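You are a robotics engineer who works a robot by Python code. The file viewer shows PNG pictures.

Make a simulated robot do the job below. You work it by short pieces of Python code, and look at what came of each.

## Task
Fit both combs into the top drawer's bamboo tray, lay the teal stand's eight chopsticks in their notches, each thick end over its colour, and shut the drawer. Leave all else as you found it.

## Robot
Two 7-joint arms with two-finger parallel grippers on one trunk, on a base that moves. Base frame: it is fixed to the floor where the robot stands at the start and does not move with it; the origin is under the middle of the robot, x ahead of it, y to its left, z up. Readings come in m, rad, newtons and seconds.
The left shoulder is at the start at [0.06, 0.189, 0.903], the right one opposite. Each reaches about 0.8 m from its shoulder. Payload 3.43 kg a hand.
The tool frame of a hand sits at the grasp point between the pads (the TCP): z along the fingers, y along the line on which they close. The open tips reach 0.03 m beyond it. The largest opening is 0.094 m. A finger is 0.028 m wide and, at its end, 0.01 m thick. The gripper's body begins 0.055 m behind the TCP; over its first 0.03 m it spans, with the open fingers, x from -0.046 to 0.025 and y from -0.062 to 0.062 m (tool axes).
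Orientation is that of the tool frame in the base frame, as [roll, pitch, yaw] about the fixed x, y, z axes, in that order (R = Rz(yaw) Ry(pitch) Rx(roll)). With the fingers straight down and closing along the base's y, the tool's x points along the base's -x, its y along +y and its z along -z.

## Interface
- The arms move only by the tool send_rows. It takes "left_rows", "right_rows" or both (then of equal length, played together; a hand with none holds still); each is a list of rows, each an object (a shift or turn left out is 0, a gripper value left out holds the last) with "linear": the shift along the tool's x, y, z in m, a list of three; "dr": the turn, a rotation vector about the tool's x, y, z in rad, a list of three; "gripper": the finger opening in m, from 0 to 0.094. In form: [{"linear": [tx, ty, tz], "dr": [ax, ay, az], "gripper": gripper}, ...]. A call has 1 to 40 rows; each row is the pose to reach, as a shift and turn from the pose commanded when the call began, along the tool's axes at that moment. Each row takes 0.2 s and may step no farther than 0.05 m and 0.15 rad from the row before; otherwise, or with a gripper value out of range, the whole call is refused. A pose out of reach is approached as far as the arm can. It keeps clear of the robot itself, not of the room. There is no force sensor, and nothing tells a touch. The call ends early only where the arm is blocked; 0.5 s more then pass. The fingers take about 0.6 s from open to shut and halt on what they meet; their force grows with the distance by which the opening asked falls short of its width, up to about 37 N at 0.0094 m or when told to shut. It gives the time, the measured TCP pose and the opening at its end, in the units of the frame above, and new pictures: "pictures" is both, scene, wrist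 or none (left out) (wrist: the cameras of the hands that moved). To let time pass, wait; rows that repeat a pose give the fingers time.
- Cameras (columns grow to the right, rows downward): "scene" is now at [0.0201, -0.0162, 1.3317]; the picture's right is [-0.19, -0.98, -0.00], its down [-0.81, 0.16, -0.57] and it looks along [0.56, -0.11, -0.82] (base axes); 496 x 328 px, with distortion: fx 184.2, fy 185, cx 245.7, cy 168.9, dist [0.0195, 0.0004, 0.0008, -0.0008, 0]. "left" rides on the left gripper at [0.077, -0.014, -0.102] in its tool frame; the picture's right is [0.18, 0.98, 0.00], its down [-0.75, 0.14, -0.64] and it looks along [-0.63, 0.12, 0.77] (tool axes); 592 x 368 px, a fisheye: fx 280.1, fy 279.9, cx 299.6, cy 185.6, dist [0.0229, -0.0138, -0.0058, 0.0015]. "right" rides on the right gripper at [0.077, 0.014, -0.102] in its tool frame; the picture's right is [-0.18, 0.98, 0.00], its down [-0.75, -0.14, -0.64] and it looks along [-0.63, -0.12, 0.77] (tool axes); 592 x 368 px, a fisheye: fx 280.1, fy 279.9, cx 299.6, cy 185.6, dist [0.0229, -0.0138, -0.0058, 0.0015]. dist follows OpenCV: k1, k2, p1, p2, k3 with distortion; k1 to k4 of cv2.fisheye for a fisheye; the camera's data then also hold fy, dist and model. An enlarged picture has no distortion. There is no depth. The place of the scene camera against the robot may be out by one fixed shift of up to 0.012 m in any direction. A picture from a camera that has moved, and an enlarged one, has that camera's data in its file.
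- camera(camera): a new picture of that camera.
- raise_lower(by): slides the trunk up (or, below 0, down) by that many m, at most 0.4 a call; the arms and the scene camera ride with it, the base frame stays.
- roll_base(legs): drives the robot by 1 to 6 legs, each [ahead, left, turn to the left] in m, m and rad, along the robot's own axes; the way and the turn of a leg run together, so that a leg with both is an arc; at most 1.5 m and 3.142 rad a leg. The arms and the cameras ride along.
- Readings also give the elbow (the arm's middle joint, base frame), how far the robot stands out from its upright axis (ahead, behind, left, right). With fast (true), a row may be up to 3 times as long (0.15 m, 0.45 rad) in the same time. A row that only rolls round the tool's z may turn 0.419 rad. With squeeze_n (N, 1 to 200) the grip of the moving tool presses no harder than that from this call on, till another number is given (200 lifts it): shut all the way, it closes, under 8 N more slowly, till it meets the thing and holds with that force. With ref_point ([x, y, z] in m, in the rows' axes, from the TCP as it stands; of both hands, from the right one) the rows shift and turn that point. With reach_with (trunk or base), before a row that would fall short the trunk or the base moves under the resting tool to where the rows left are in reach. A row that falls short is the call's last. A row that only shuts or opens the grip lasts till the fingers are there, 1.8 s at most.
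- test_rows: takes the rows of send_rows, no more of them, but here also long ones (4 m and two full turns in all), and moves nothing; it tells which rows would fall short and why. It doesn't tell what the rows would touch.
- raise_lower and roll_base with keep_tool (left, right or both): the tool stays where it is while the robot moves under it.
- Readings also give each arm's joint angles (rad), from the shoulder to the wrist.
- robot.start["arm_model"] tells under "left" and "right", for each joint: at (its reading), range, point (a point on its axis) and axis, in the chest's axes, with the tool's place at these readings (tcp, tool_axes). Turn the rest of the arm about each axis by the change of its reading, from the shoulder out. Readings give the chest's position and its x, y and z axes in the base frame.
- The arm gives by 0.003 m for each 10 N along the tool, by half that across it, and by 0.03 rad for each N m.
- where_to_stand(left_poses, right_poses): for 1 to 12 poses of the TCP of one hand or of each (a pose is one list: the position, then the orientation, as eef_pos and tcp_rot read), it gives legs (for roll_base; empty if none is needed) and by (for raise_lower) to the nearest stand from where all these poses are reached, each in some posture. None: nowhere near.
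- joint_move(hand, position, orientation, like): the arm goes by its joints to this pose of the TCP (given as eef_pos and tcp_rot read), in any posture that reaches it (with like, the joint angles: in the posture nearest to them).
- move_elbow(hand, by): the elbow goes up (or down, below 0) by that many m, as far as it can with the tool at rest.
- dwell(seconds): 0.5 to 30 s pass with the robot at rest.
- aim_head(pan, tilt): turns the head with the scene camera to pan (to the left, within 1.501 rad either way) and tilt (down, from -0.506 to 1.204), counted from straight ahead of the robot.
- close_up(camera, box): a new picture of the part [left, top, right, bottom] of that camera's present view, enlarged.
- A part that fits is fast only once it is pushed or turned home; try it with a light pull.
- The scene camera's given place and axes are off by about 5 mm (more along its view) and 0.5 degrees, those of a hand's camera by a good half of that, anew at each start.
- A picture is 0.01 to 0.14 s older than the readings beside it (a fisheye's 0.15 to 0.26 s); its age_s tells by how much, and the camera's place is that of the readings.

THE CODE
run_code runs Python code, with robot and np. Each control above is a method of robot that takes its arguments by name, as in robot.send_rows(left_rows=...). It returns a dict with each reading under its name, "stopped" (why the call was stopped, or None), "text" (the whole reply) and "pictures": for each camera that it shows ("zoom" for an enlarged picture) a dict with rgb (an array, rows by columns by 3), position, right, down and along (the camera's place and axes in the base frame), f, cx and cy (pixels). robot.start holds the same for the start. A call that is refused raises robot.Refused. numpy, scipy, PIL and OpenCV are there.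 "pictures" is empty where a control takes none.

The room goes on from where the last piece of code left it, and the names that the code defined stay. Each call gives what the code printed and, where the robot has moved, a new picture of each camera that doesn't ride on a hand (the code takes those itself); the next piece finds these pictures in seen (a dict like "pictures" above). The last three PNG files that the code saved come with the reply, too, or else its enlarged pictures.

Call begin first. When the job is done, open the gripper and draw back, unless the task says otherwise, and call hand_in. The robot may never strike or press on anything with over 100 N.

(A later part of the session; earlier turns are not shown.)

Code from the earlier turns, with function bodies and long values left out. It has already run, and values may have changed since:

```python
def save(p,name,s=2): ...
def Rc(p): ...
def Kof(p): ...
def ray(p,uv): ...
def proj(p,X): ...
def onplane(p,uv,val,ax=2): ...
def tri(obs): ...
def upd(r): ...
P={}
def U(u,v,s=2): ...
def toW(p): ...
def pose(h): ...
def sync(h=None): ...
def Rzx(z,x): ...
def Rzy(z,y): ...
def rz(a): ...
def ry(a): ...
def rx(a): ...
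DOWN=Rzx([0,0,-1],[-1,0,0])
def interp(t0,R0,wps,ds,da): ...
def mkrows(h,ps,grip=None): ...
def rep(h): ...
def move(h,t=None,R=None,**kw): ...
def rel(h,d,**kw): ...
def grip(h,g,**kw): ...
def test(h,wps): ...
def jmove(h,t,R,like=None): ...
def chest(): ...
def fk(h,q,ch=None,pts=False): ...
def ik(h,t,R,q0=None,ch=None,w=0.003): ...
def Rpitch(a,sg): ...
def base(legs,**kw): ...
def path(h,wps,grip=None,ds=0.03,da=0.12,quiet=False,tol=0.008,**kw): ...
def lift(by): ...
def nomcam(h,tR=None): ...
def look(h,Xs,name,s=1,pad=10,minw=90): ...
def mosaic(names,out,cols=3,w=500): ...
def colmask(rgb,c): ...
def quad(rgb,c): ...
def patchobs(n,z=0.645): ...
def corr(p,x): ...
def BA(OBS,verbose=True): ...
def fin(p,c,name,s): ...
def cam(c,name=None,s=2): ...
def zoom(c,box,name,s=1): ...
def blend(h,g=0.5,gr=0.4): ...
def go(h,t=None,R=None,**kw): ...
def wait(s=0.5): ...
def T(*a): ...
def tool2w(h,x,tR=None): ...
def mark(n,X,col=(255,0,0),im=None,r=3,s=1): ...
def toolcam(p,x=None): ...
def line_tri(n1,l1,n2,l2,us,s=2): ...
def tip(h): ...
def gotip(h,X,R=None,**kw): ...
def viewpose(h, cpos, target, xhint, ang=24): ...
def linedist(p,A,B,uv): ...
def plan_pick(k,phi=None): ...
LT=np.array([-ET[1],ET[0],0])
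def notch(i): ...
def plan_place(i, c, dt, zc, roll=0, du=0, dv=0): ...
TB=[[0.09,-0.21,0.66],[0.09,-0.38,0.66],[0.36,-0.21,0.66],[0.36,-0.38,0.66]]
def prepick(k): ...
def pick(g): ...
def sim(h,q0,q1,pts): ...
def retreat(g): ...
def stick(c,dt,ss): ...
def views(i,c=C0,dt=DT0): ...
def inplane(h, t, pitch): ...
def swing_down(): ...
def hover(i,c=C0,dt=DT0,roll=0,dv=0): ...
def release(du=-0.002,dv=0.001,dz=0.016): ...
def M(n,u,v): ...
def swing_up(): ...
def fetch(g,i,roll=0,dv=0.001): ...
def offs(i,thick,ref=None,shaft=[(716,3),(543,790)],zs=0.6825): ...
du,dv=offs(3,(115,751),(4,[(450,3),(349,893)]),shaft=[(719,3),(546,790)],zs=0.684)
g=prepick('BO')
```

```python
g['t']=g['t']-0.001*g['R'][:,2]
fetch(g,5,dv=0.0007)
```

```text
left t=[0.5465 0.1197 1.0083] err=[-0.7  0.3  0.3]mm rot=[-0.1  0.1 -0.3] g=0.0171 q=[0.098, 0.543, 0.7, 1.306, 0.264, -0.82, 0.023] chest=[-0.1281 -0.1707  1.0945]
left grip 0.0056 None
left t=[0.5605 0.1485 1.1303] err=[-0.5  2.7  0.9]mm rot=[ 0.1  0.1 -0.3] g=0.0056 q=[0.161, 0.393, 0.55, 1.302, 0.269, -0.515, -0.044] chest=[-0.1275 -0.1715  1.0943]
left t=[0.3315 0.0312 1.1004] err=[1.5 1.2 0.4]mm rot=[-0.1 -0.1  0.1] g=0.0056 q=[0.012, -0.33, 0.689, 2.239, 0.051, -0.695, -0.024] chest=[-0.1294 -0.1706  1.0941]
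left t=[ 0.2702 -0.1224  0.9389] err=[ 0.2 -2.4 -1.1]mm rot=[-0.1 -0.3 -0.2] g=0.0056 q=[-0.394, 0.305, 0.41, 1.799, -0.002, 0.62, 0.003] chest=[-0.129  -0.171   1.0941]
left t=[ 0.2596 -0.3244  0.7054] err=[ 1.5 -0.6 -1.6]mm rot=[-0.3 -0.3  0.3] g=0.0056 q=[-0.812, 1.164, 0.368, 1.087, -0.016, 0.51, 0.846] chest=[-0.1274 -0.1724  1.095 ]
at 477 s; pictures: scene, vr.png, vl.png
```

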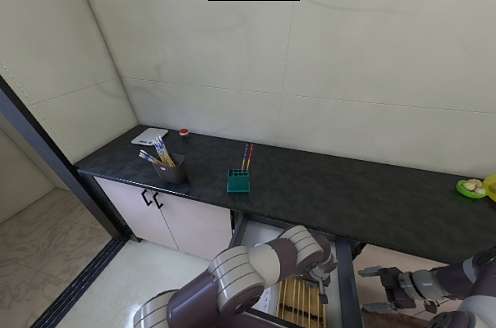

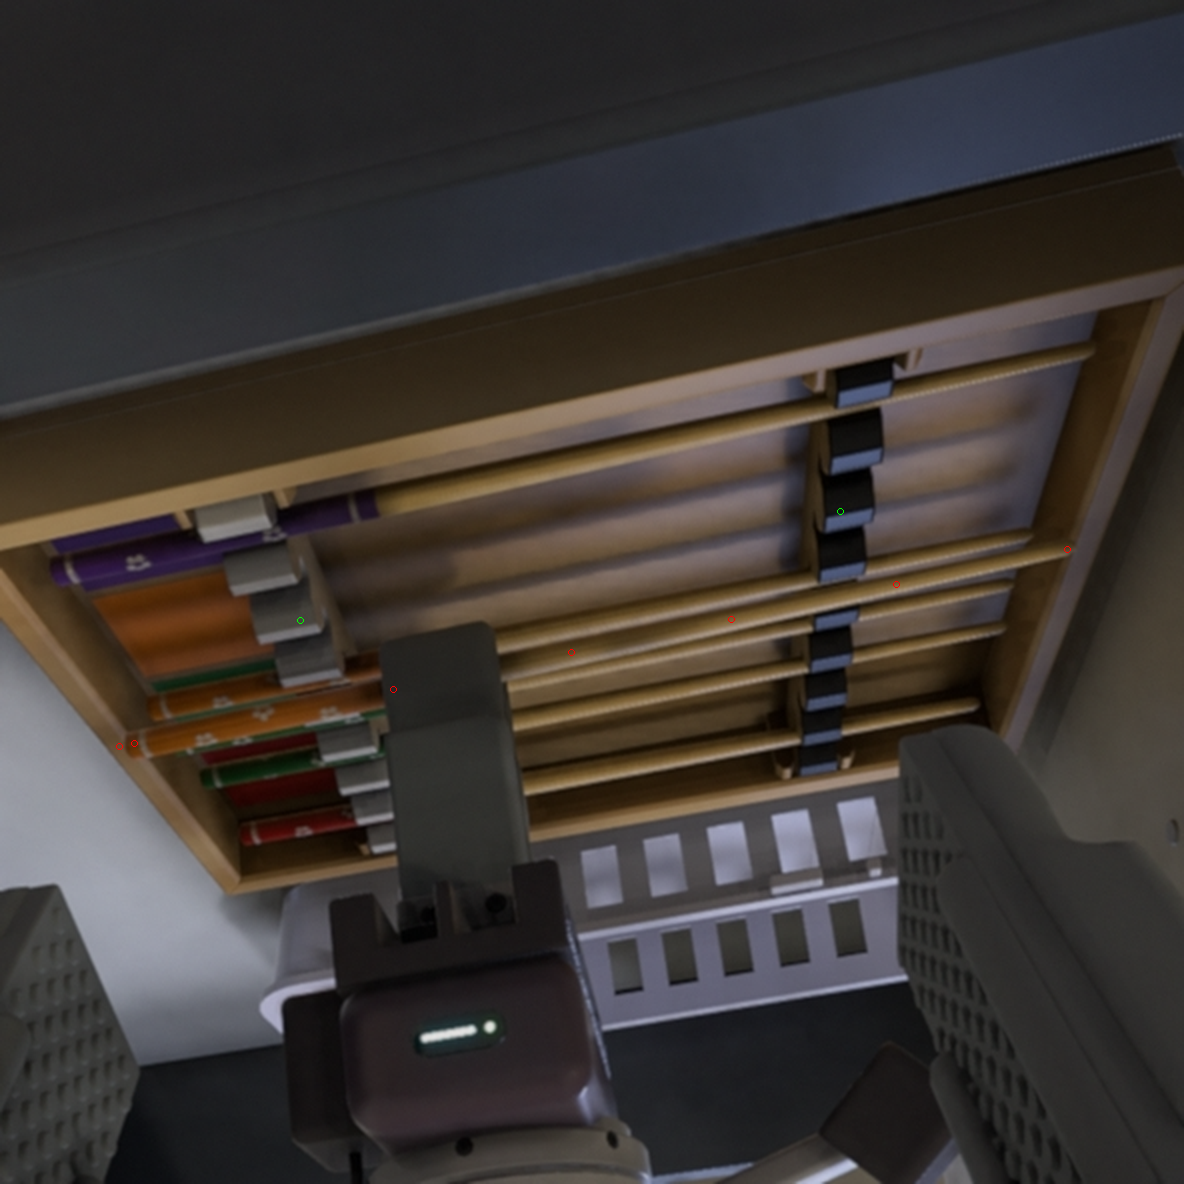

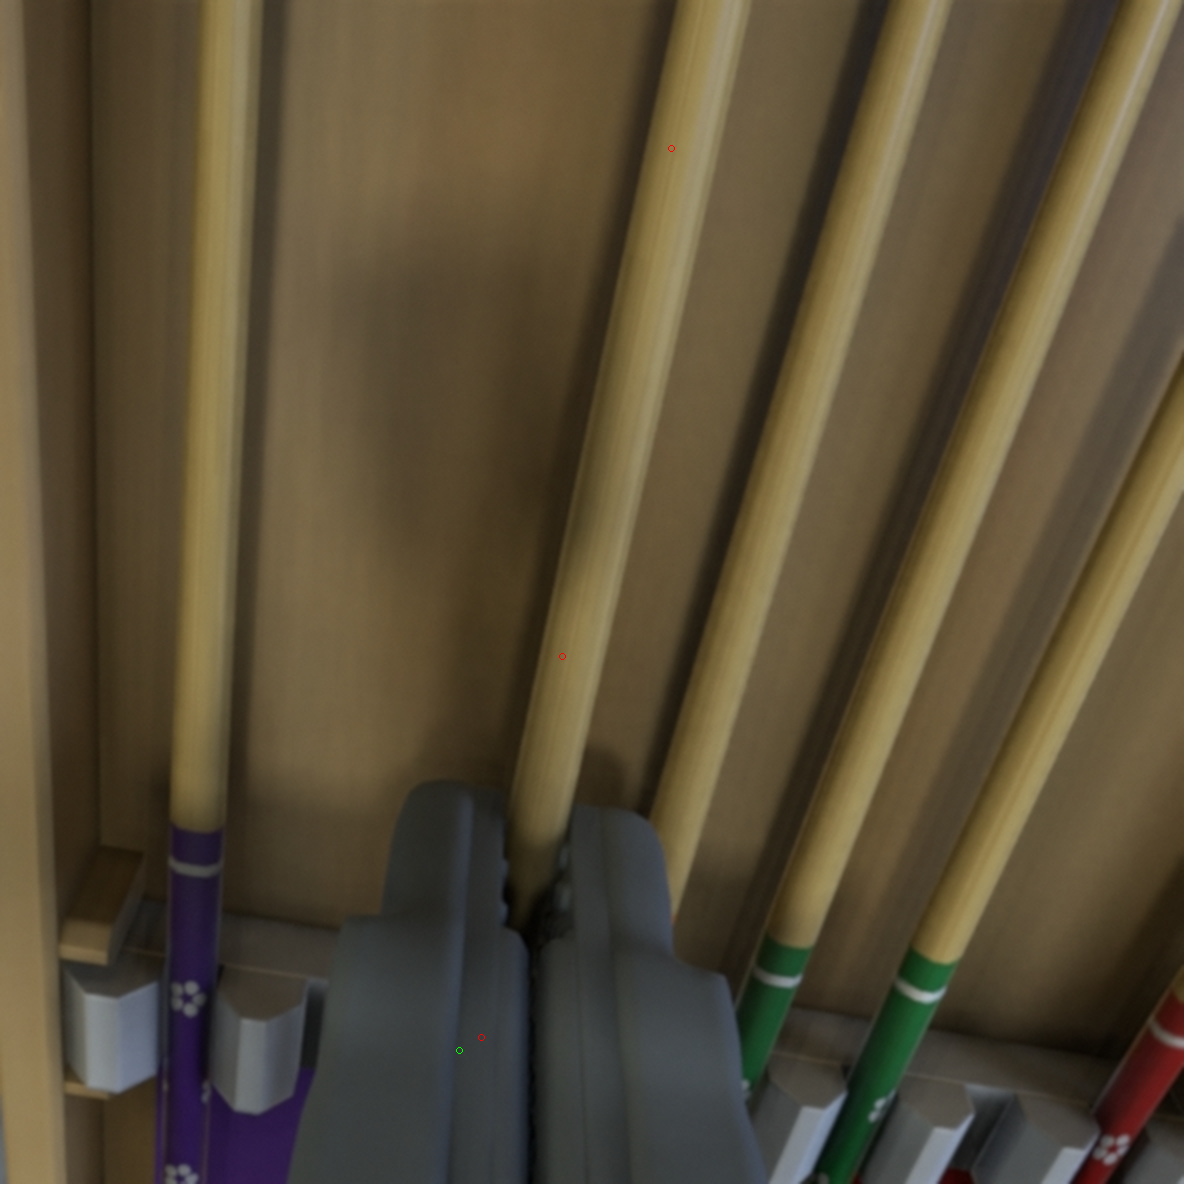

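```python
print(onplane(P['vr'],[U(127,746),U(1073,549)],notch(5)[1]+0.001,1))
du1,dv1=offs(5,(127,746),(7,[(233,3),(195,868)]),shaft=[(713,3),(543,790)])
du,dv=offs(5,(127,746),(4,[(922,3),(682,820)]),shaft=[(713,3),(543,790)])
release(du,(2*dv+dv1)/3,dz=0.015)
swing_up(); g=prepick('BP')
```

```text
[[ 0.3457 -0.324   0.6834]
 [ 0.1054 -0.324   0.6762]]
end [ 0.3457 -0.324   0.6834] du 0.0013
shaft [-0.0001  0.0005]
ref [0.0005 0.0005]
dv 0.0003
end [ 0.3457 -0.324   0.6834] du 0.0013
shaft [-0.0001  0.0005]
ref [0.0007 0.0015]
dv 0.0009
left t=[ 0.2594 -0.3243  0.6918] err=[-0.8 -1.   0.6]mm rot=[-0.  -0.2  0.3] g=0.0056 q=[-0.81, 1.21, 0.361, 1.052, -0.016, 0.503, 0.845] chest=[-0.1274 -0.1724  1.095 ]
left grip 0.0104 None
left grip 0.0936 None
left t=[0.3338 0.0206 1.0904] err=[-1.2  0.6  0.4]mm rot=[ 0.2 -0.1 -0. ] g=0.0174 q=[0.002, -0.309, 0.716, 2.218, 0.005, -0.707, -0.005] chest=[-0.1289 -0.17    1.0951]
left t=[0.4991 0.0395 1.0195] err=[ 0.2  0.5 -1.5]mm rot=[ 0.1 -0.1  0.1] g=0.0174 q=[-0.134, 0.421, 0.709, 1.515, 0.599, -0.97, -0.442] chest=[-0.1278 -0.1711  1.0945]
left t=[0.5406 0.0524 1.0132] err=[ 0.2 -2.1 -0. ]mm rot=[0.2 0.  0.1] g=0.0174 q=[-0.089, 0.552, 0.641, 1.367, 0.581, -0.887, -0.476] chest=[-0.1276 -0.171   1.0945]
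at 494 s; pictures: scene, m.png, pp.png
```

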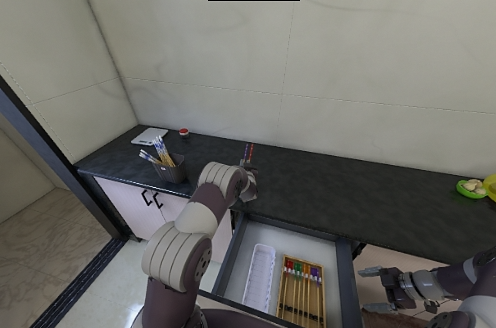

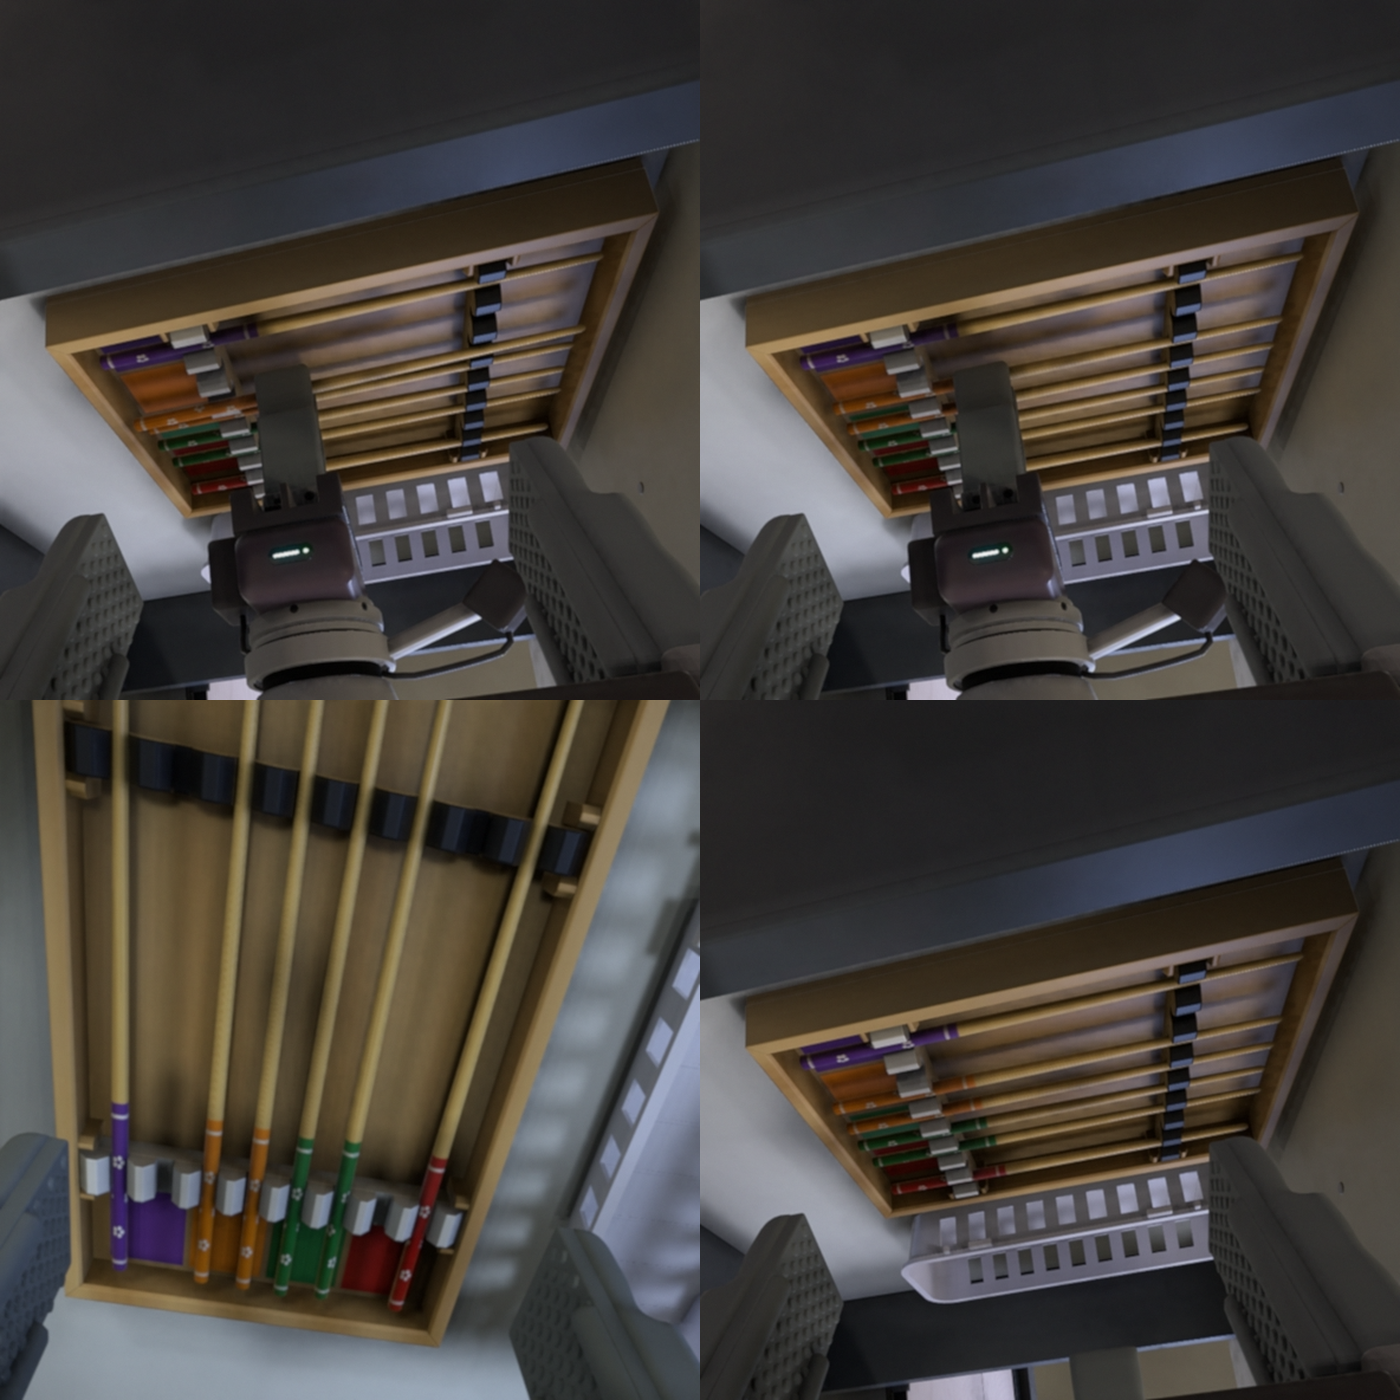

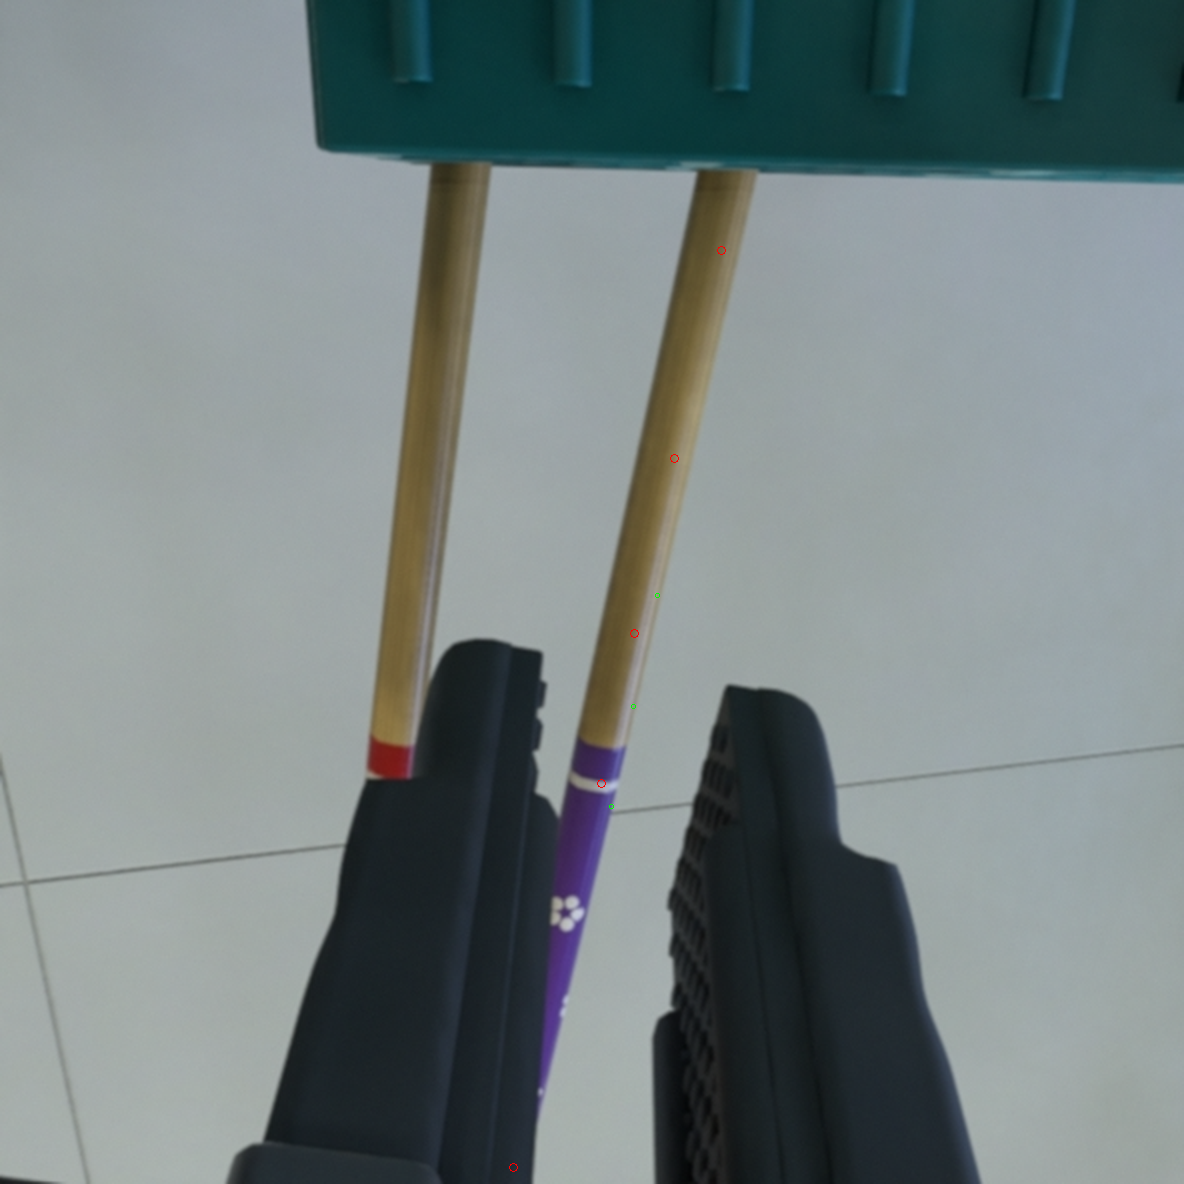

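```python
g['t']=g['t']-0.0004*g['R'][:,1]
fetch(g,6,dv=0.0007)
```

```text
left t=[0.5666 0.0648 1.0067] err=[-1.6  0.3 -1.3]mm rot=[-0.2  0.1  0. ] g=0.0174 q=[-0.056, 0.651, 0.59, 1.26, 0.567, -0.826, -0.49] chest=[-0.1274 -0.1709  1.0945]
left grip 0.0052 None
left t=[0.596  0.0533 1.1287] err=[ 0.6  0.4 -0.7]mm rot=[-0.   0.1 -0.1] g=0.0052 q=[-0.075, 0.567, 0.379, 1.237, 0.836, -0.59, -0.827] chest=[-0.1276 -0.1711  1.0945]
left t=[0.328  0.0299 1.0999] err=[-2.  -0.1 -0.1]mm rot=[-0.2 -0.  -0. ] g=0.0052 q=[0.014, -0.332, 0.682, 2.253, 0.049, -0.7, -0.023] chest=[-0.1278 -0.171   1.0957]
left t=[ 0.2691 -0.1208  0.9395] err=[-0.9 -0.8 -0.5]mm rot=[-0.  -0.2 -0.2] g=0.0052 q=[-0.389, 0.293, 0.428, 1.787, -0.003, 0.628, 0.0] chest=[-0.1262 -0.1711  1.0942]
left t=[ 0.2588 -0.3431  0.7073] err=[ 0.5 -0.3  0.3]mm rot=[-0.1 -0.1  0.1] g=0.0052 q=[-0.838, 1.208, 0.34, 1.011, -0.016, 0.574, 0.866] chest=[-0.1266 -0.1725  1.0951]
at 512 s; pictures: scene, vr.png, vl.png
```

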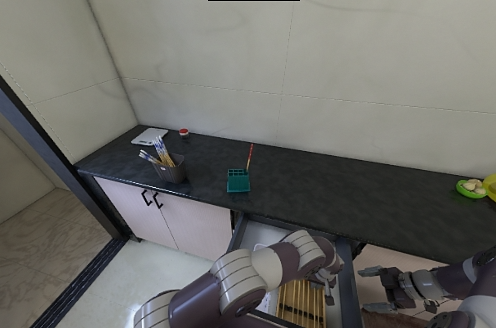

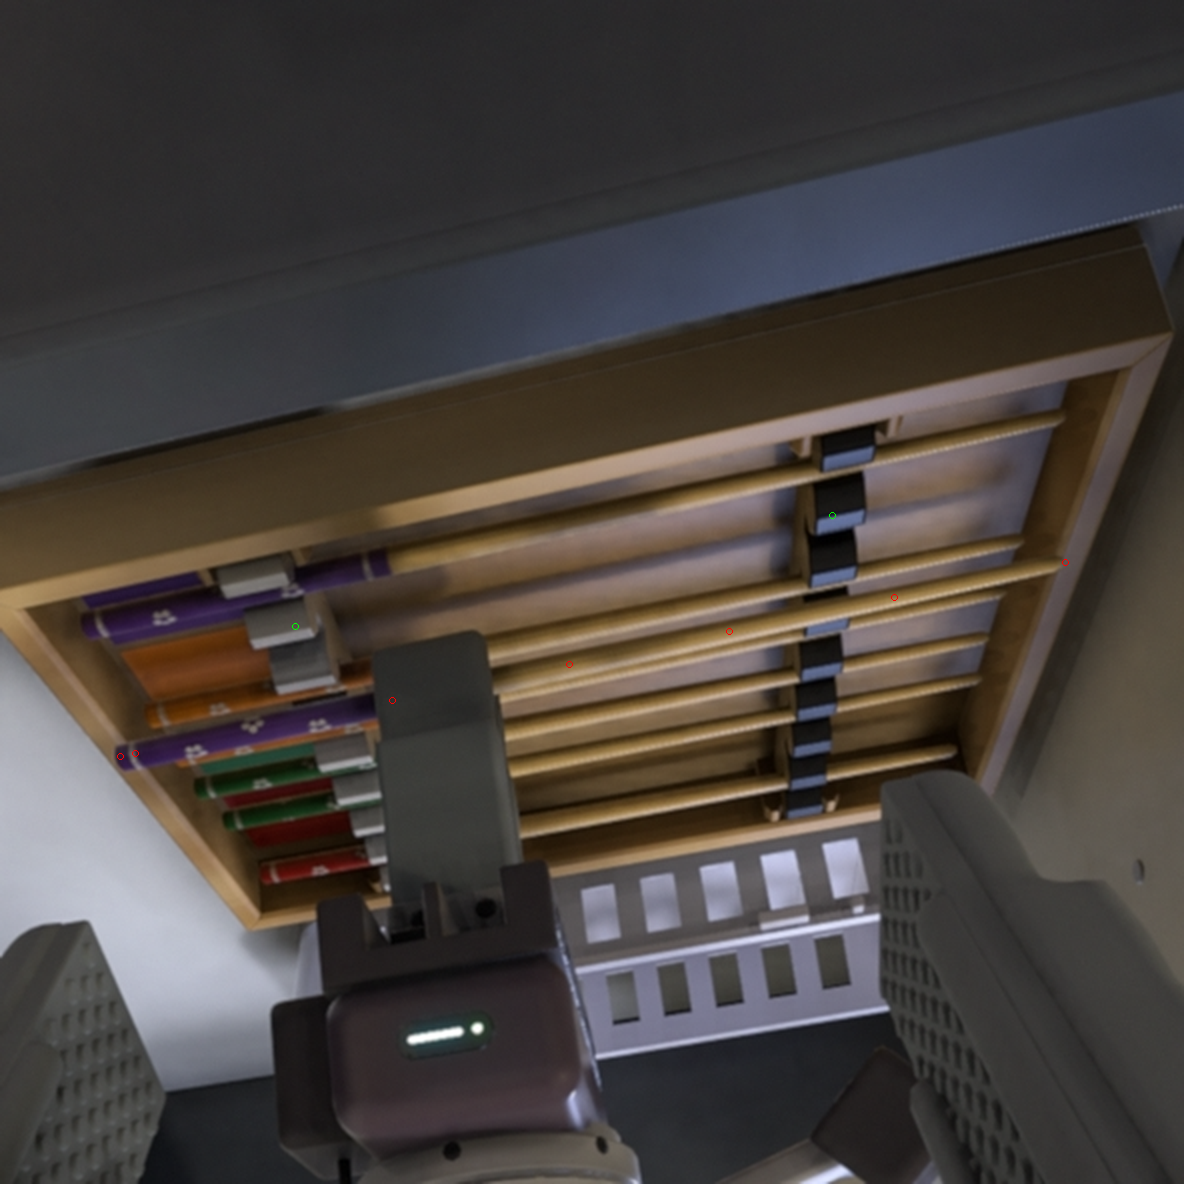

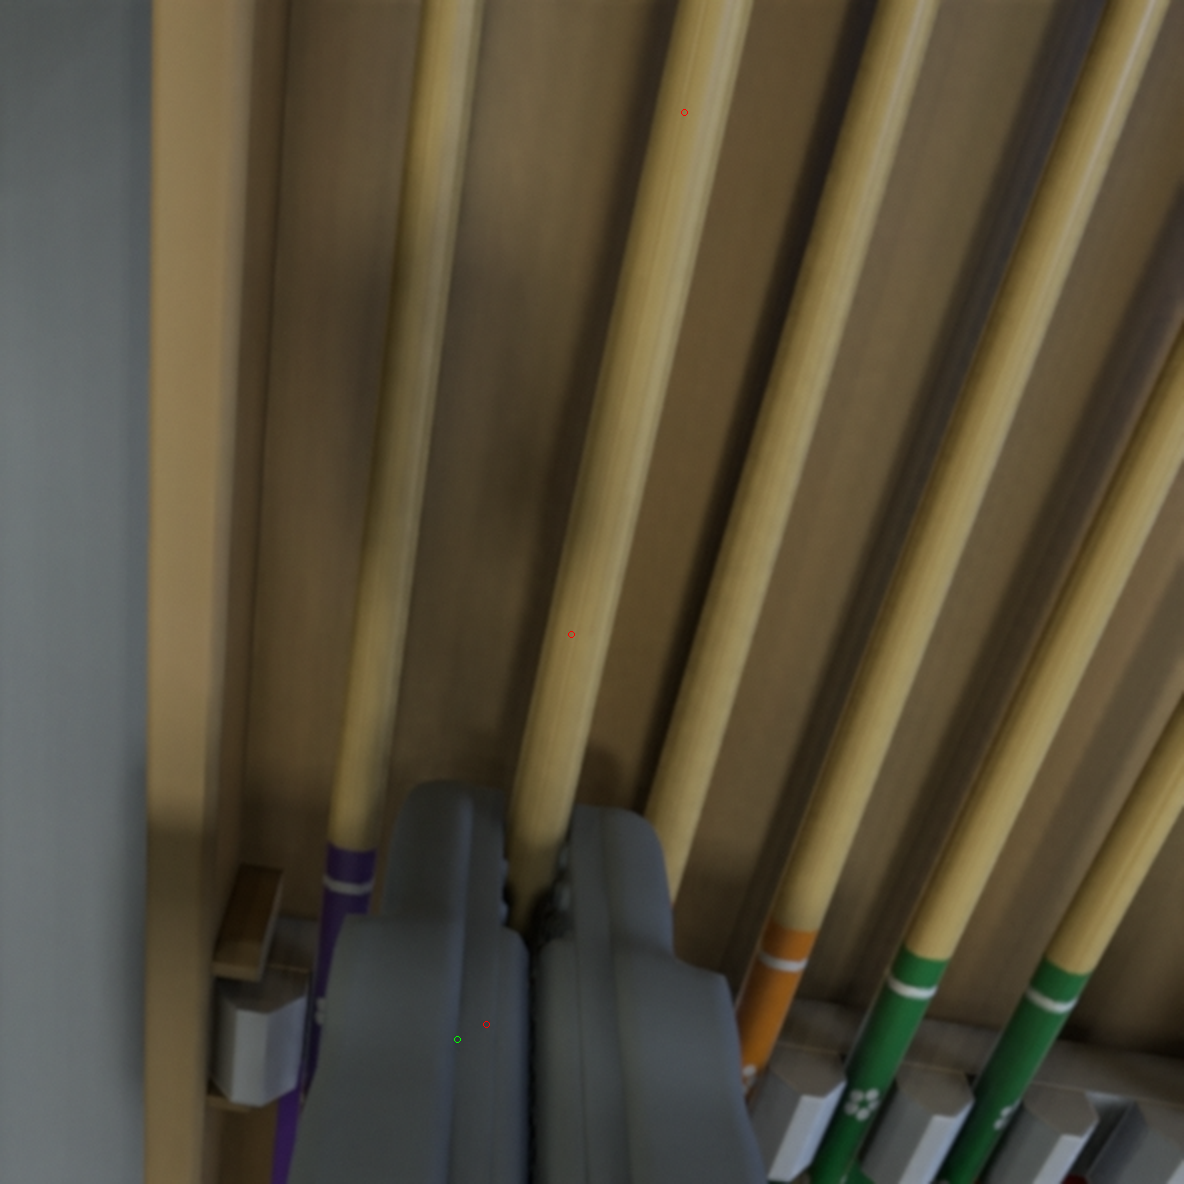

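```python
du1,dv1=offs(6,(116,758),(7,[(452,3),(349,885)]),shaft=[(715,3),(543,790)])
du,dv=offs(6,(116,758),(5,[(908,3),(677,810)]),shaft=[(715,3),(543,790)])
release(du,(dv+dv1)/2,dz=0.0155)
swing_up(); g=prepick('BR')
```

```text
end [ 0.348  -0.343   0.6851] du -0.0006
shaft [0.001  0.0012]
ref [0.0005 0.0012]
dv -0.0002
end [ 0.348  -0.343   0.6851] du -0.0006
shaft [0.001  0.0012]
ref [0.0008 0.0014]
dv 0.0001
left t=[ 0.2583 -0.3444  0.6929] err=[ 0.3 -1.4  1.3]mm rot=[-0.1 -0.2  0. ] g=0.0052 q=[-0.84, 1.255, 0.335, 0.977, -0.016, 0.565, 0.869] chest=[-0.1267 -0.1725  1.0951]
left grip 0.012 None
left grip 0.0939 None
left t=[0.3366 0.0219 1.0907] err=[1.6 1.9 0.7]mm rot=[ 0.2  0.3 -0. ] g=0.0175 q=[0.007, -0.318, 0.726, 2.199, -0.005, -0.681, 0.0] chest=[-0.1289 -0.1708  1.0942]
left t=[0.5051 0.0157 1.0203] err=[-1.4  0.3 -1.3]mm rot=[ 0.1  0.1 -0.2] g=0.0175 q=[-0.192, 0.438, 0.695, 1.484, 0.675, -0.958, -0.489] chest=[-0.1285 -0.1709  1.0942]
left t=[0.5481 0.0303 1.0136] err=[ 0.2 -0.7 -0.1]mm rot=[ 0.1  0.1 -0.2] g=0.0175 q=[-0.14, 0.578, 0.621, 1.328, 0.656, -0.871, -0.531] chest=[-0.1278 -0.1705  1.0948]
at 529 s; pictures: scene, m.png, pp.png
```

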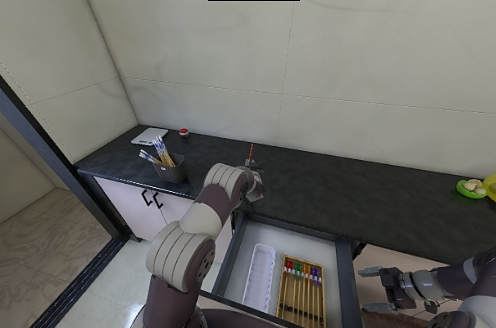

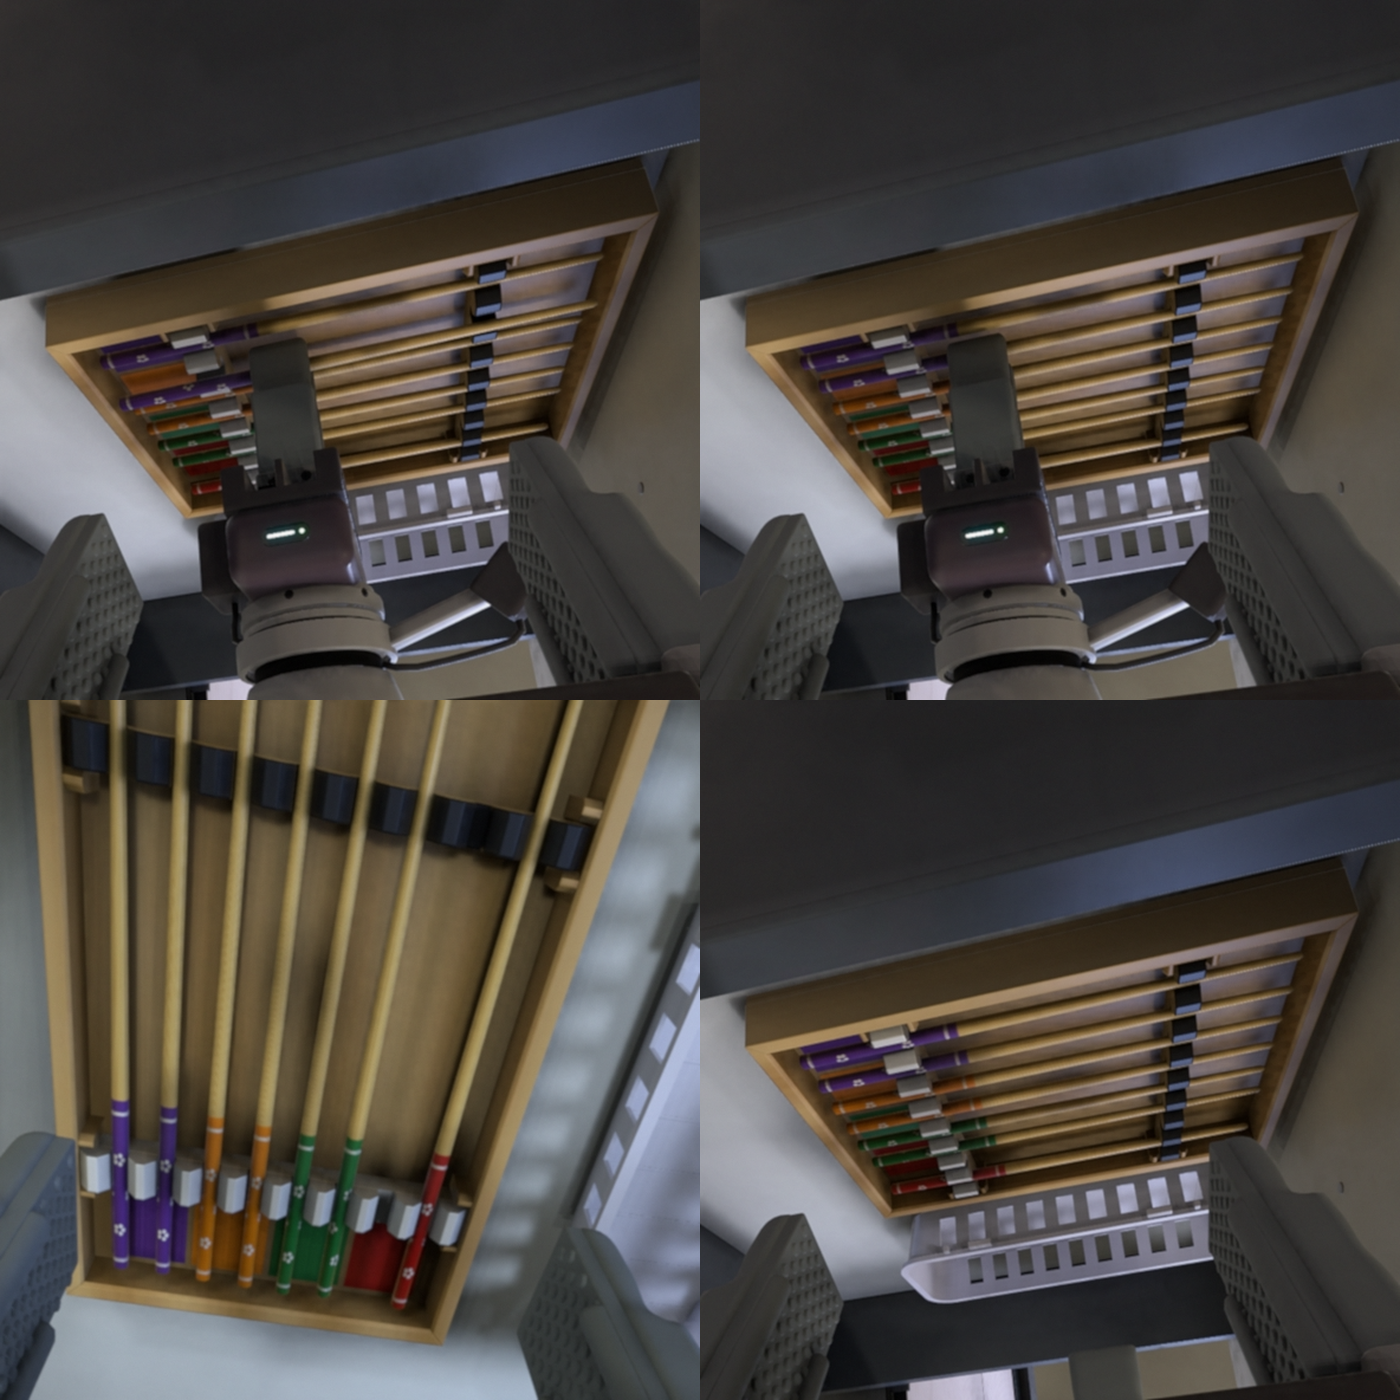

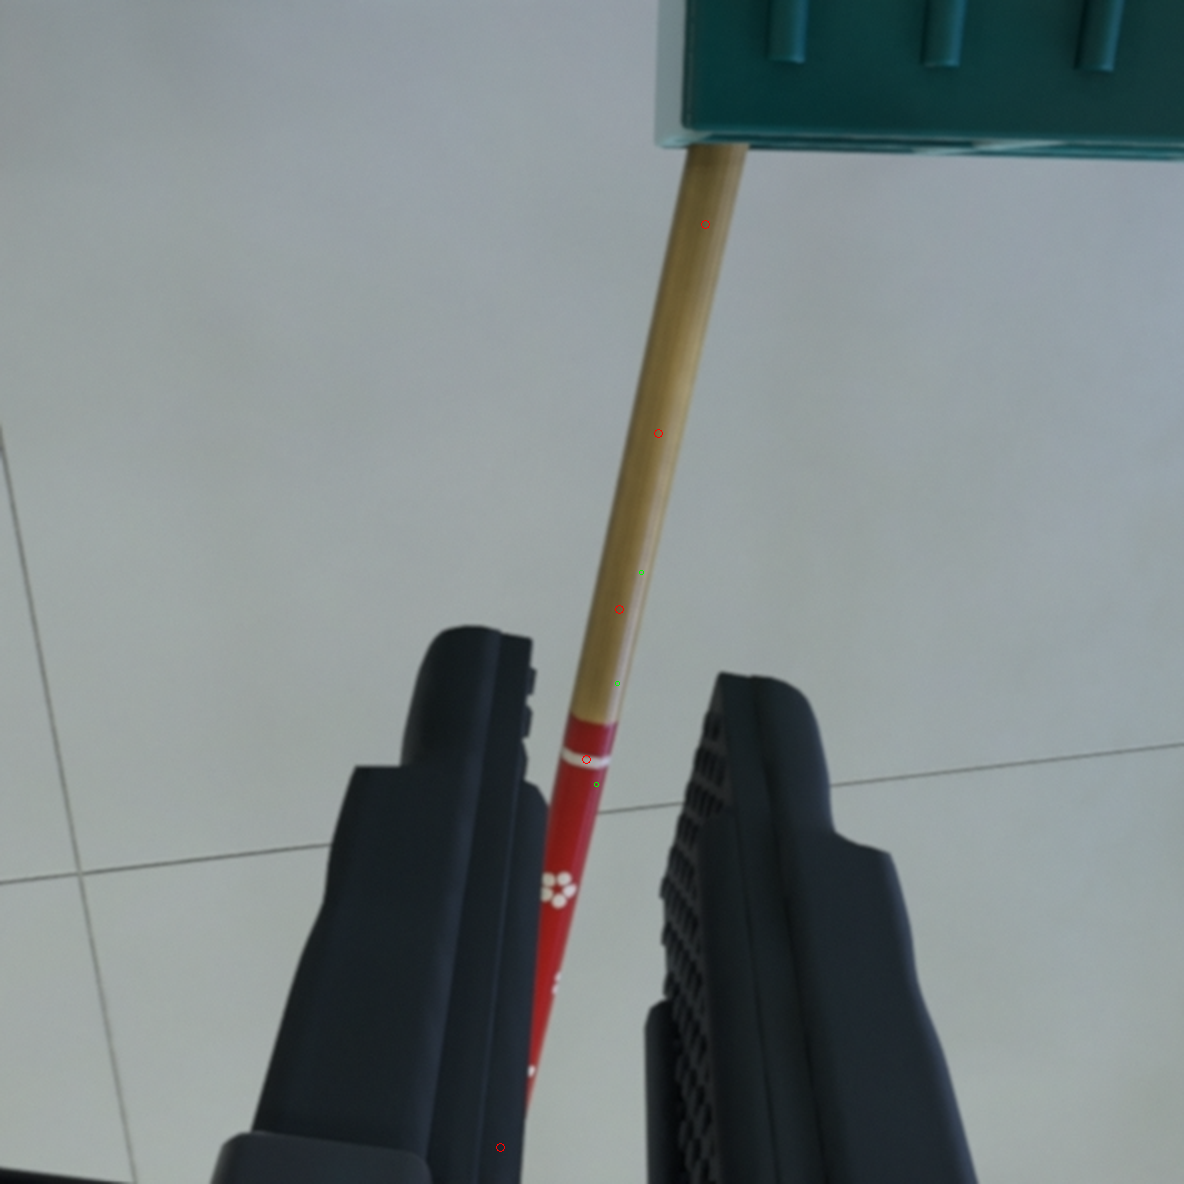

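```python
fetch(g,1,dv=0.0007)
```

```text
left t=[0.5755 0.0415 1.0099] err=[-0.1  0.1  1.5]mm rot=[-0.3  0.1  0.2] g=0.0175 q=[-0.11, 0.681, 0.565, 1.218, 0.663, -0.812, -0.559] chest=[-0.1278 -0.1704  1.0948]
left grip 0.0056 None
left t=[0.6032 0.0303 1.1289] err=[ 0.   0.3 -0.9]mm rot=[0.1 0.  0.5] g=0.0056 q=[-0.126, 0.614, 0.347, 1.192, 0.946, -0.606, -0.922] chest=[-0.1278 -0.1706  1.0948]
left t=[0.3294 0.031  1.0991] err=[-0.6  1.  -0.9]mm rot=[ 0.  -0.4 -0. ] g=0.0056 q=[0.01, -0.33, 0.696, 2.241, 0.056, -0.707, -0.03] chest=[-0.1286 -0.1719  1.0949]
left t=[ 0.2709 -0.1196  0.9397] err=[ 0.9  0.4 -0.3]mm rot=[-0.1 -0.   0. ] g=0.0056 q=[-0.387, 0.291, 0.436, 1.777, 0.003, 0.634, -0.002] chest=[-0.1274 -0.1718  1.095 ]
left t=[ 0.2577 -0.2485  0.7065] err=[ 0.9 -0.7 -0.5]mm rot=[0.  0.1 0.1] g=0.0056 q=[-0.689, 0.998, 0.513, 1.281, -0.012, 0.342, 0.717] chest=[-0.1274 -0.1721  1.095 ]
at 548 s; pictures: scene, vr.png, vl.png
```

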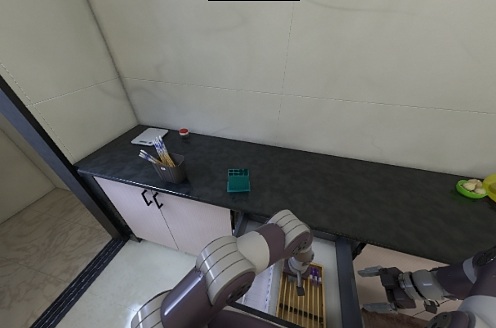

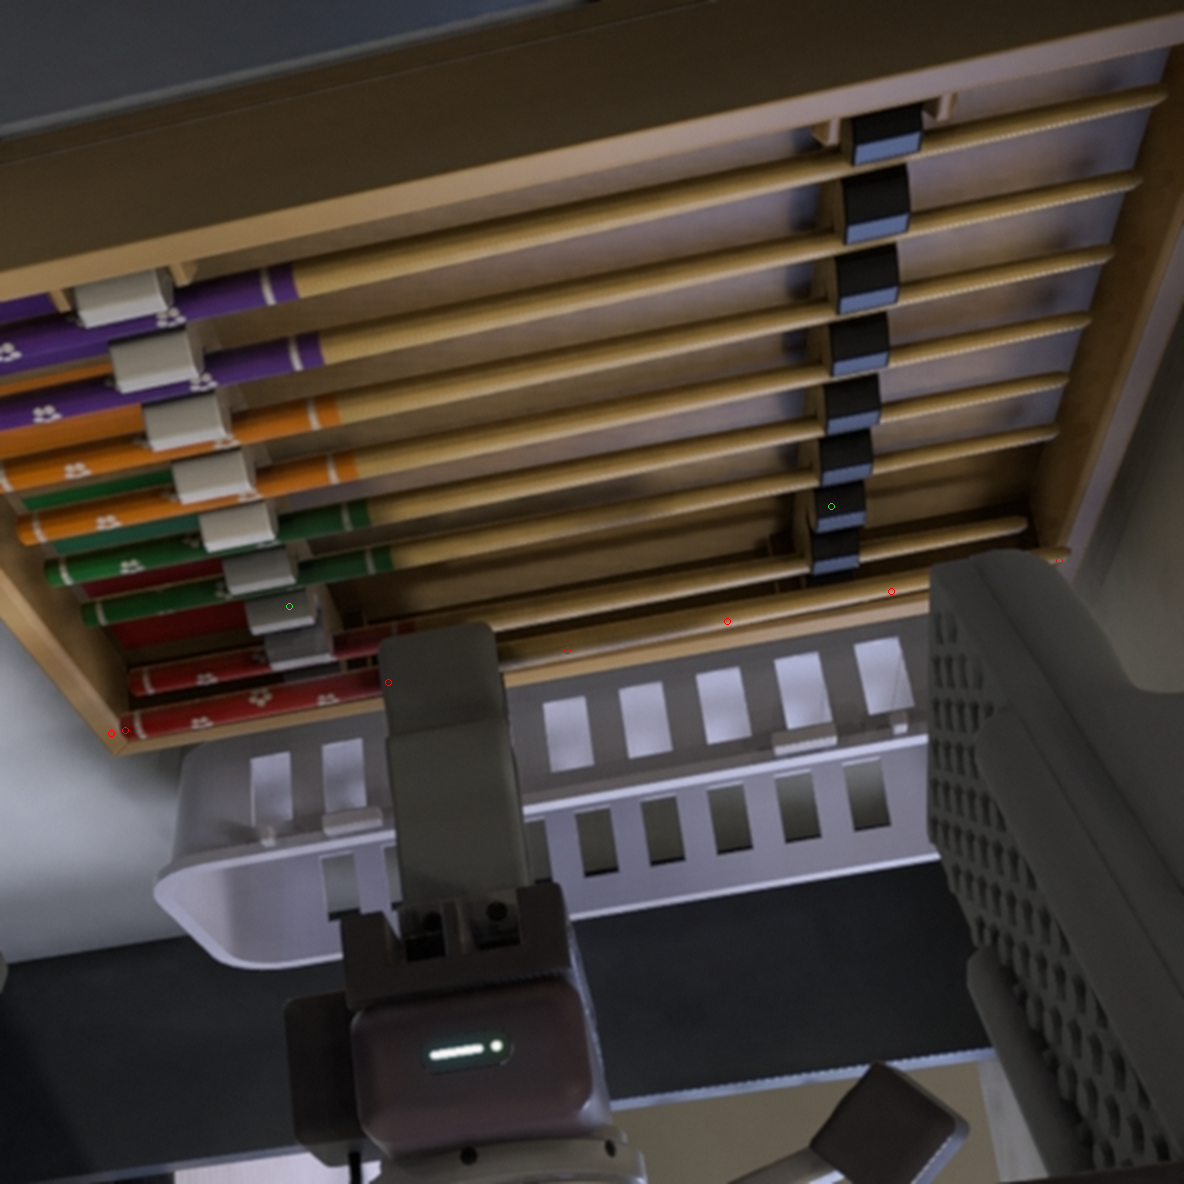

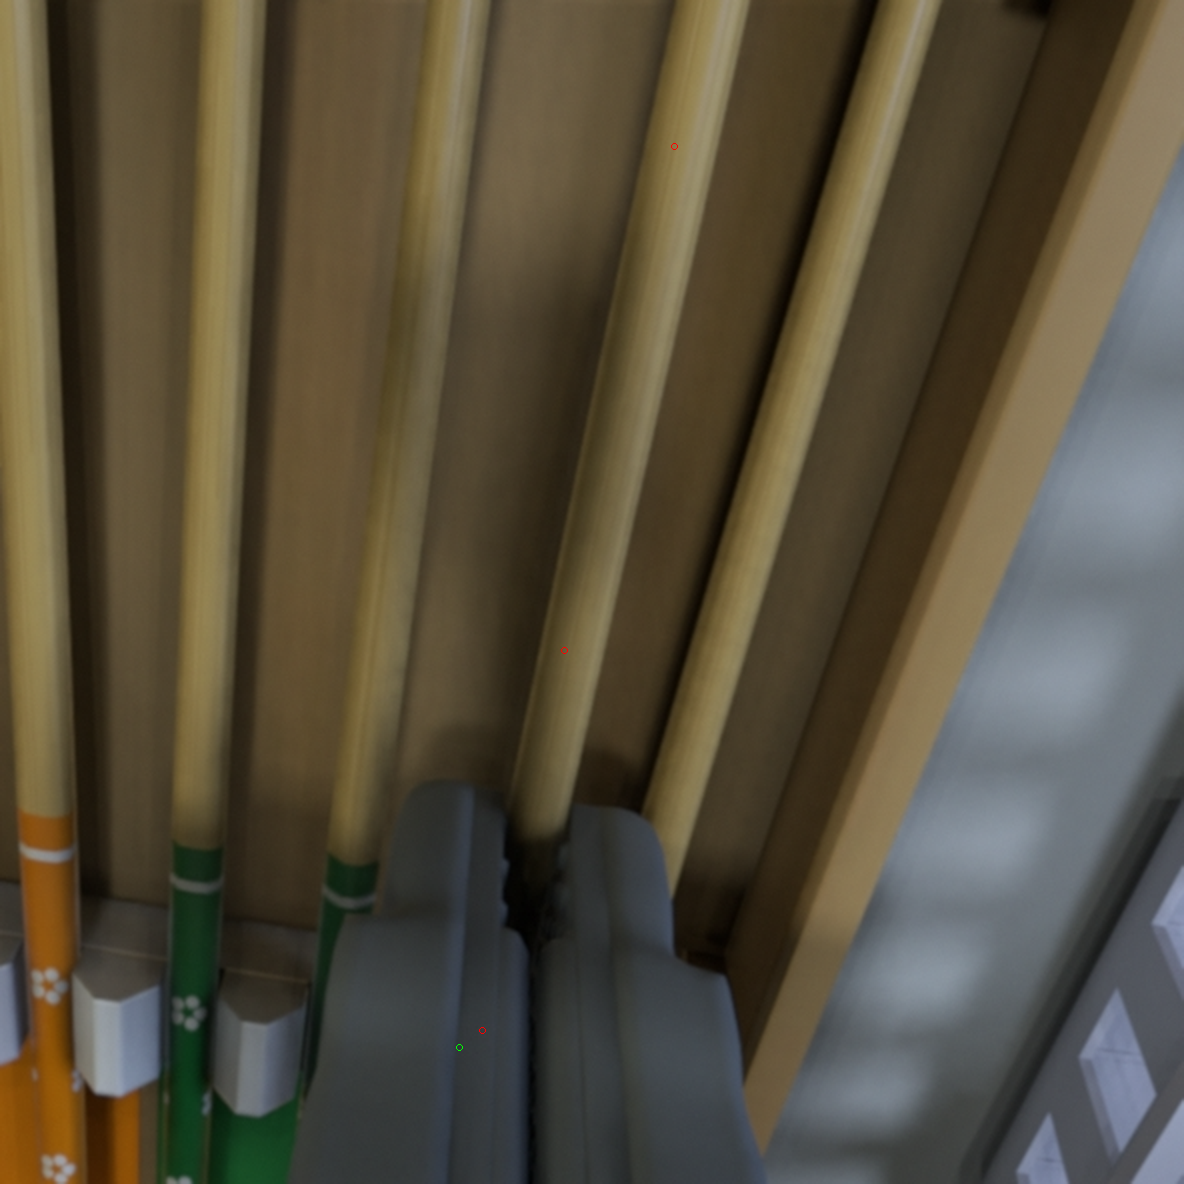

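```python
du1,dv1=offs(1,(122,727),(2,[(459,3),(349,902)]),shaft=[(711,3),(543,790)],zs=0.681)
du,dv=offs(1,(122,727),(0,[(910,3),(674,810)]),shaft=[(711,3),(543,790)],zs=0.681)
release(du,(dv+dv1)/2,dz=0.015)
go('left',[0.26,-0.29,0.79],DOWN); wait()
look('left',[[0.28,-0.21,0.66],[0.28,-0.38,0.66],[0.36,-0.21,0.66],[0.36,-0.38,0.66]],'e1',2)
go('left',[0.19,-0.29,0.88],ry(-2)@DOWN); wait()
look('left',TB,'e2',2)
```

```text
end [ 0.3429 -0.248   0.6818] du 0.0029
shaft [0.0003 0.0009]
ref [0.0004 0.0009]
dv 0.0001
end [ 0.3429 -0.248   0.6818] du 0.0029
shaft [0.0003 0.0009]
ref [0.0005 0.0007]
dv 0.0
left t=[ 0.2606 -0.2476  0.6927] err=[0.4 0.5 1. ]mm rot=[0.  0.1 0. ] g=0.0056 q=[-0.684, 1.047, 0.508, 1.243, -0.012, 0.339, 0.712] chest=[-0.1274 -0.1722  1.095 ]
left grip 0.0107 None
left grip 0.0941 None
left t=[ 0.2599 -0.2898  0.7893] err=[-0.1  0.2 -0.7]mm rot=[0.1 0.1 0.1] g=0.0941 q=[-0.754, 0.845, 0.442, 1.316, 0.0, 0.536, 0.754] chest=[-0.1273 -0.1722  1.095 ]
left t=[ 0.191 -0.289  0.881] err=[1. 1. 1.]mm rot=[-0.  -0.1 -0.1] g=0.0941 q=[-0.885, 0.478, 0.487, 1.618, -0.056, 0.534, 0.929] chest=[-0.1288 -0.172   1.0947]
at 559 s; pictures: scene, m.png, e1.png, e2.png
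```

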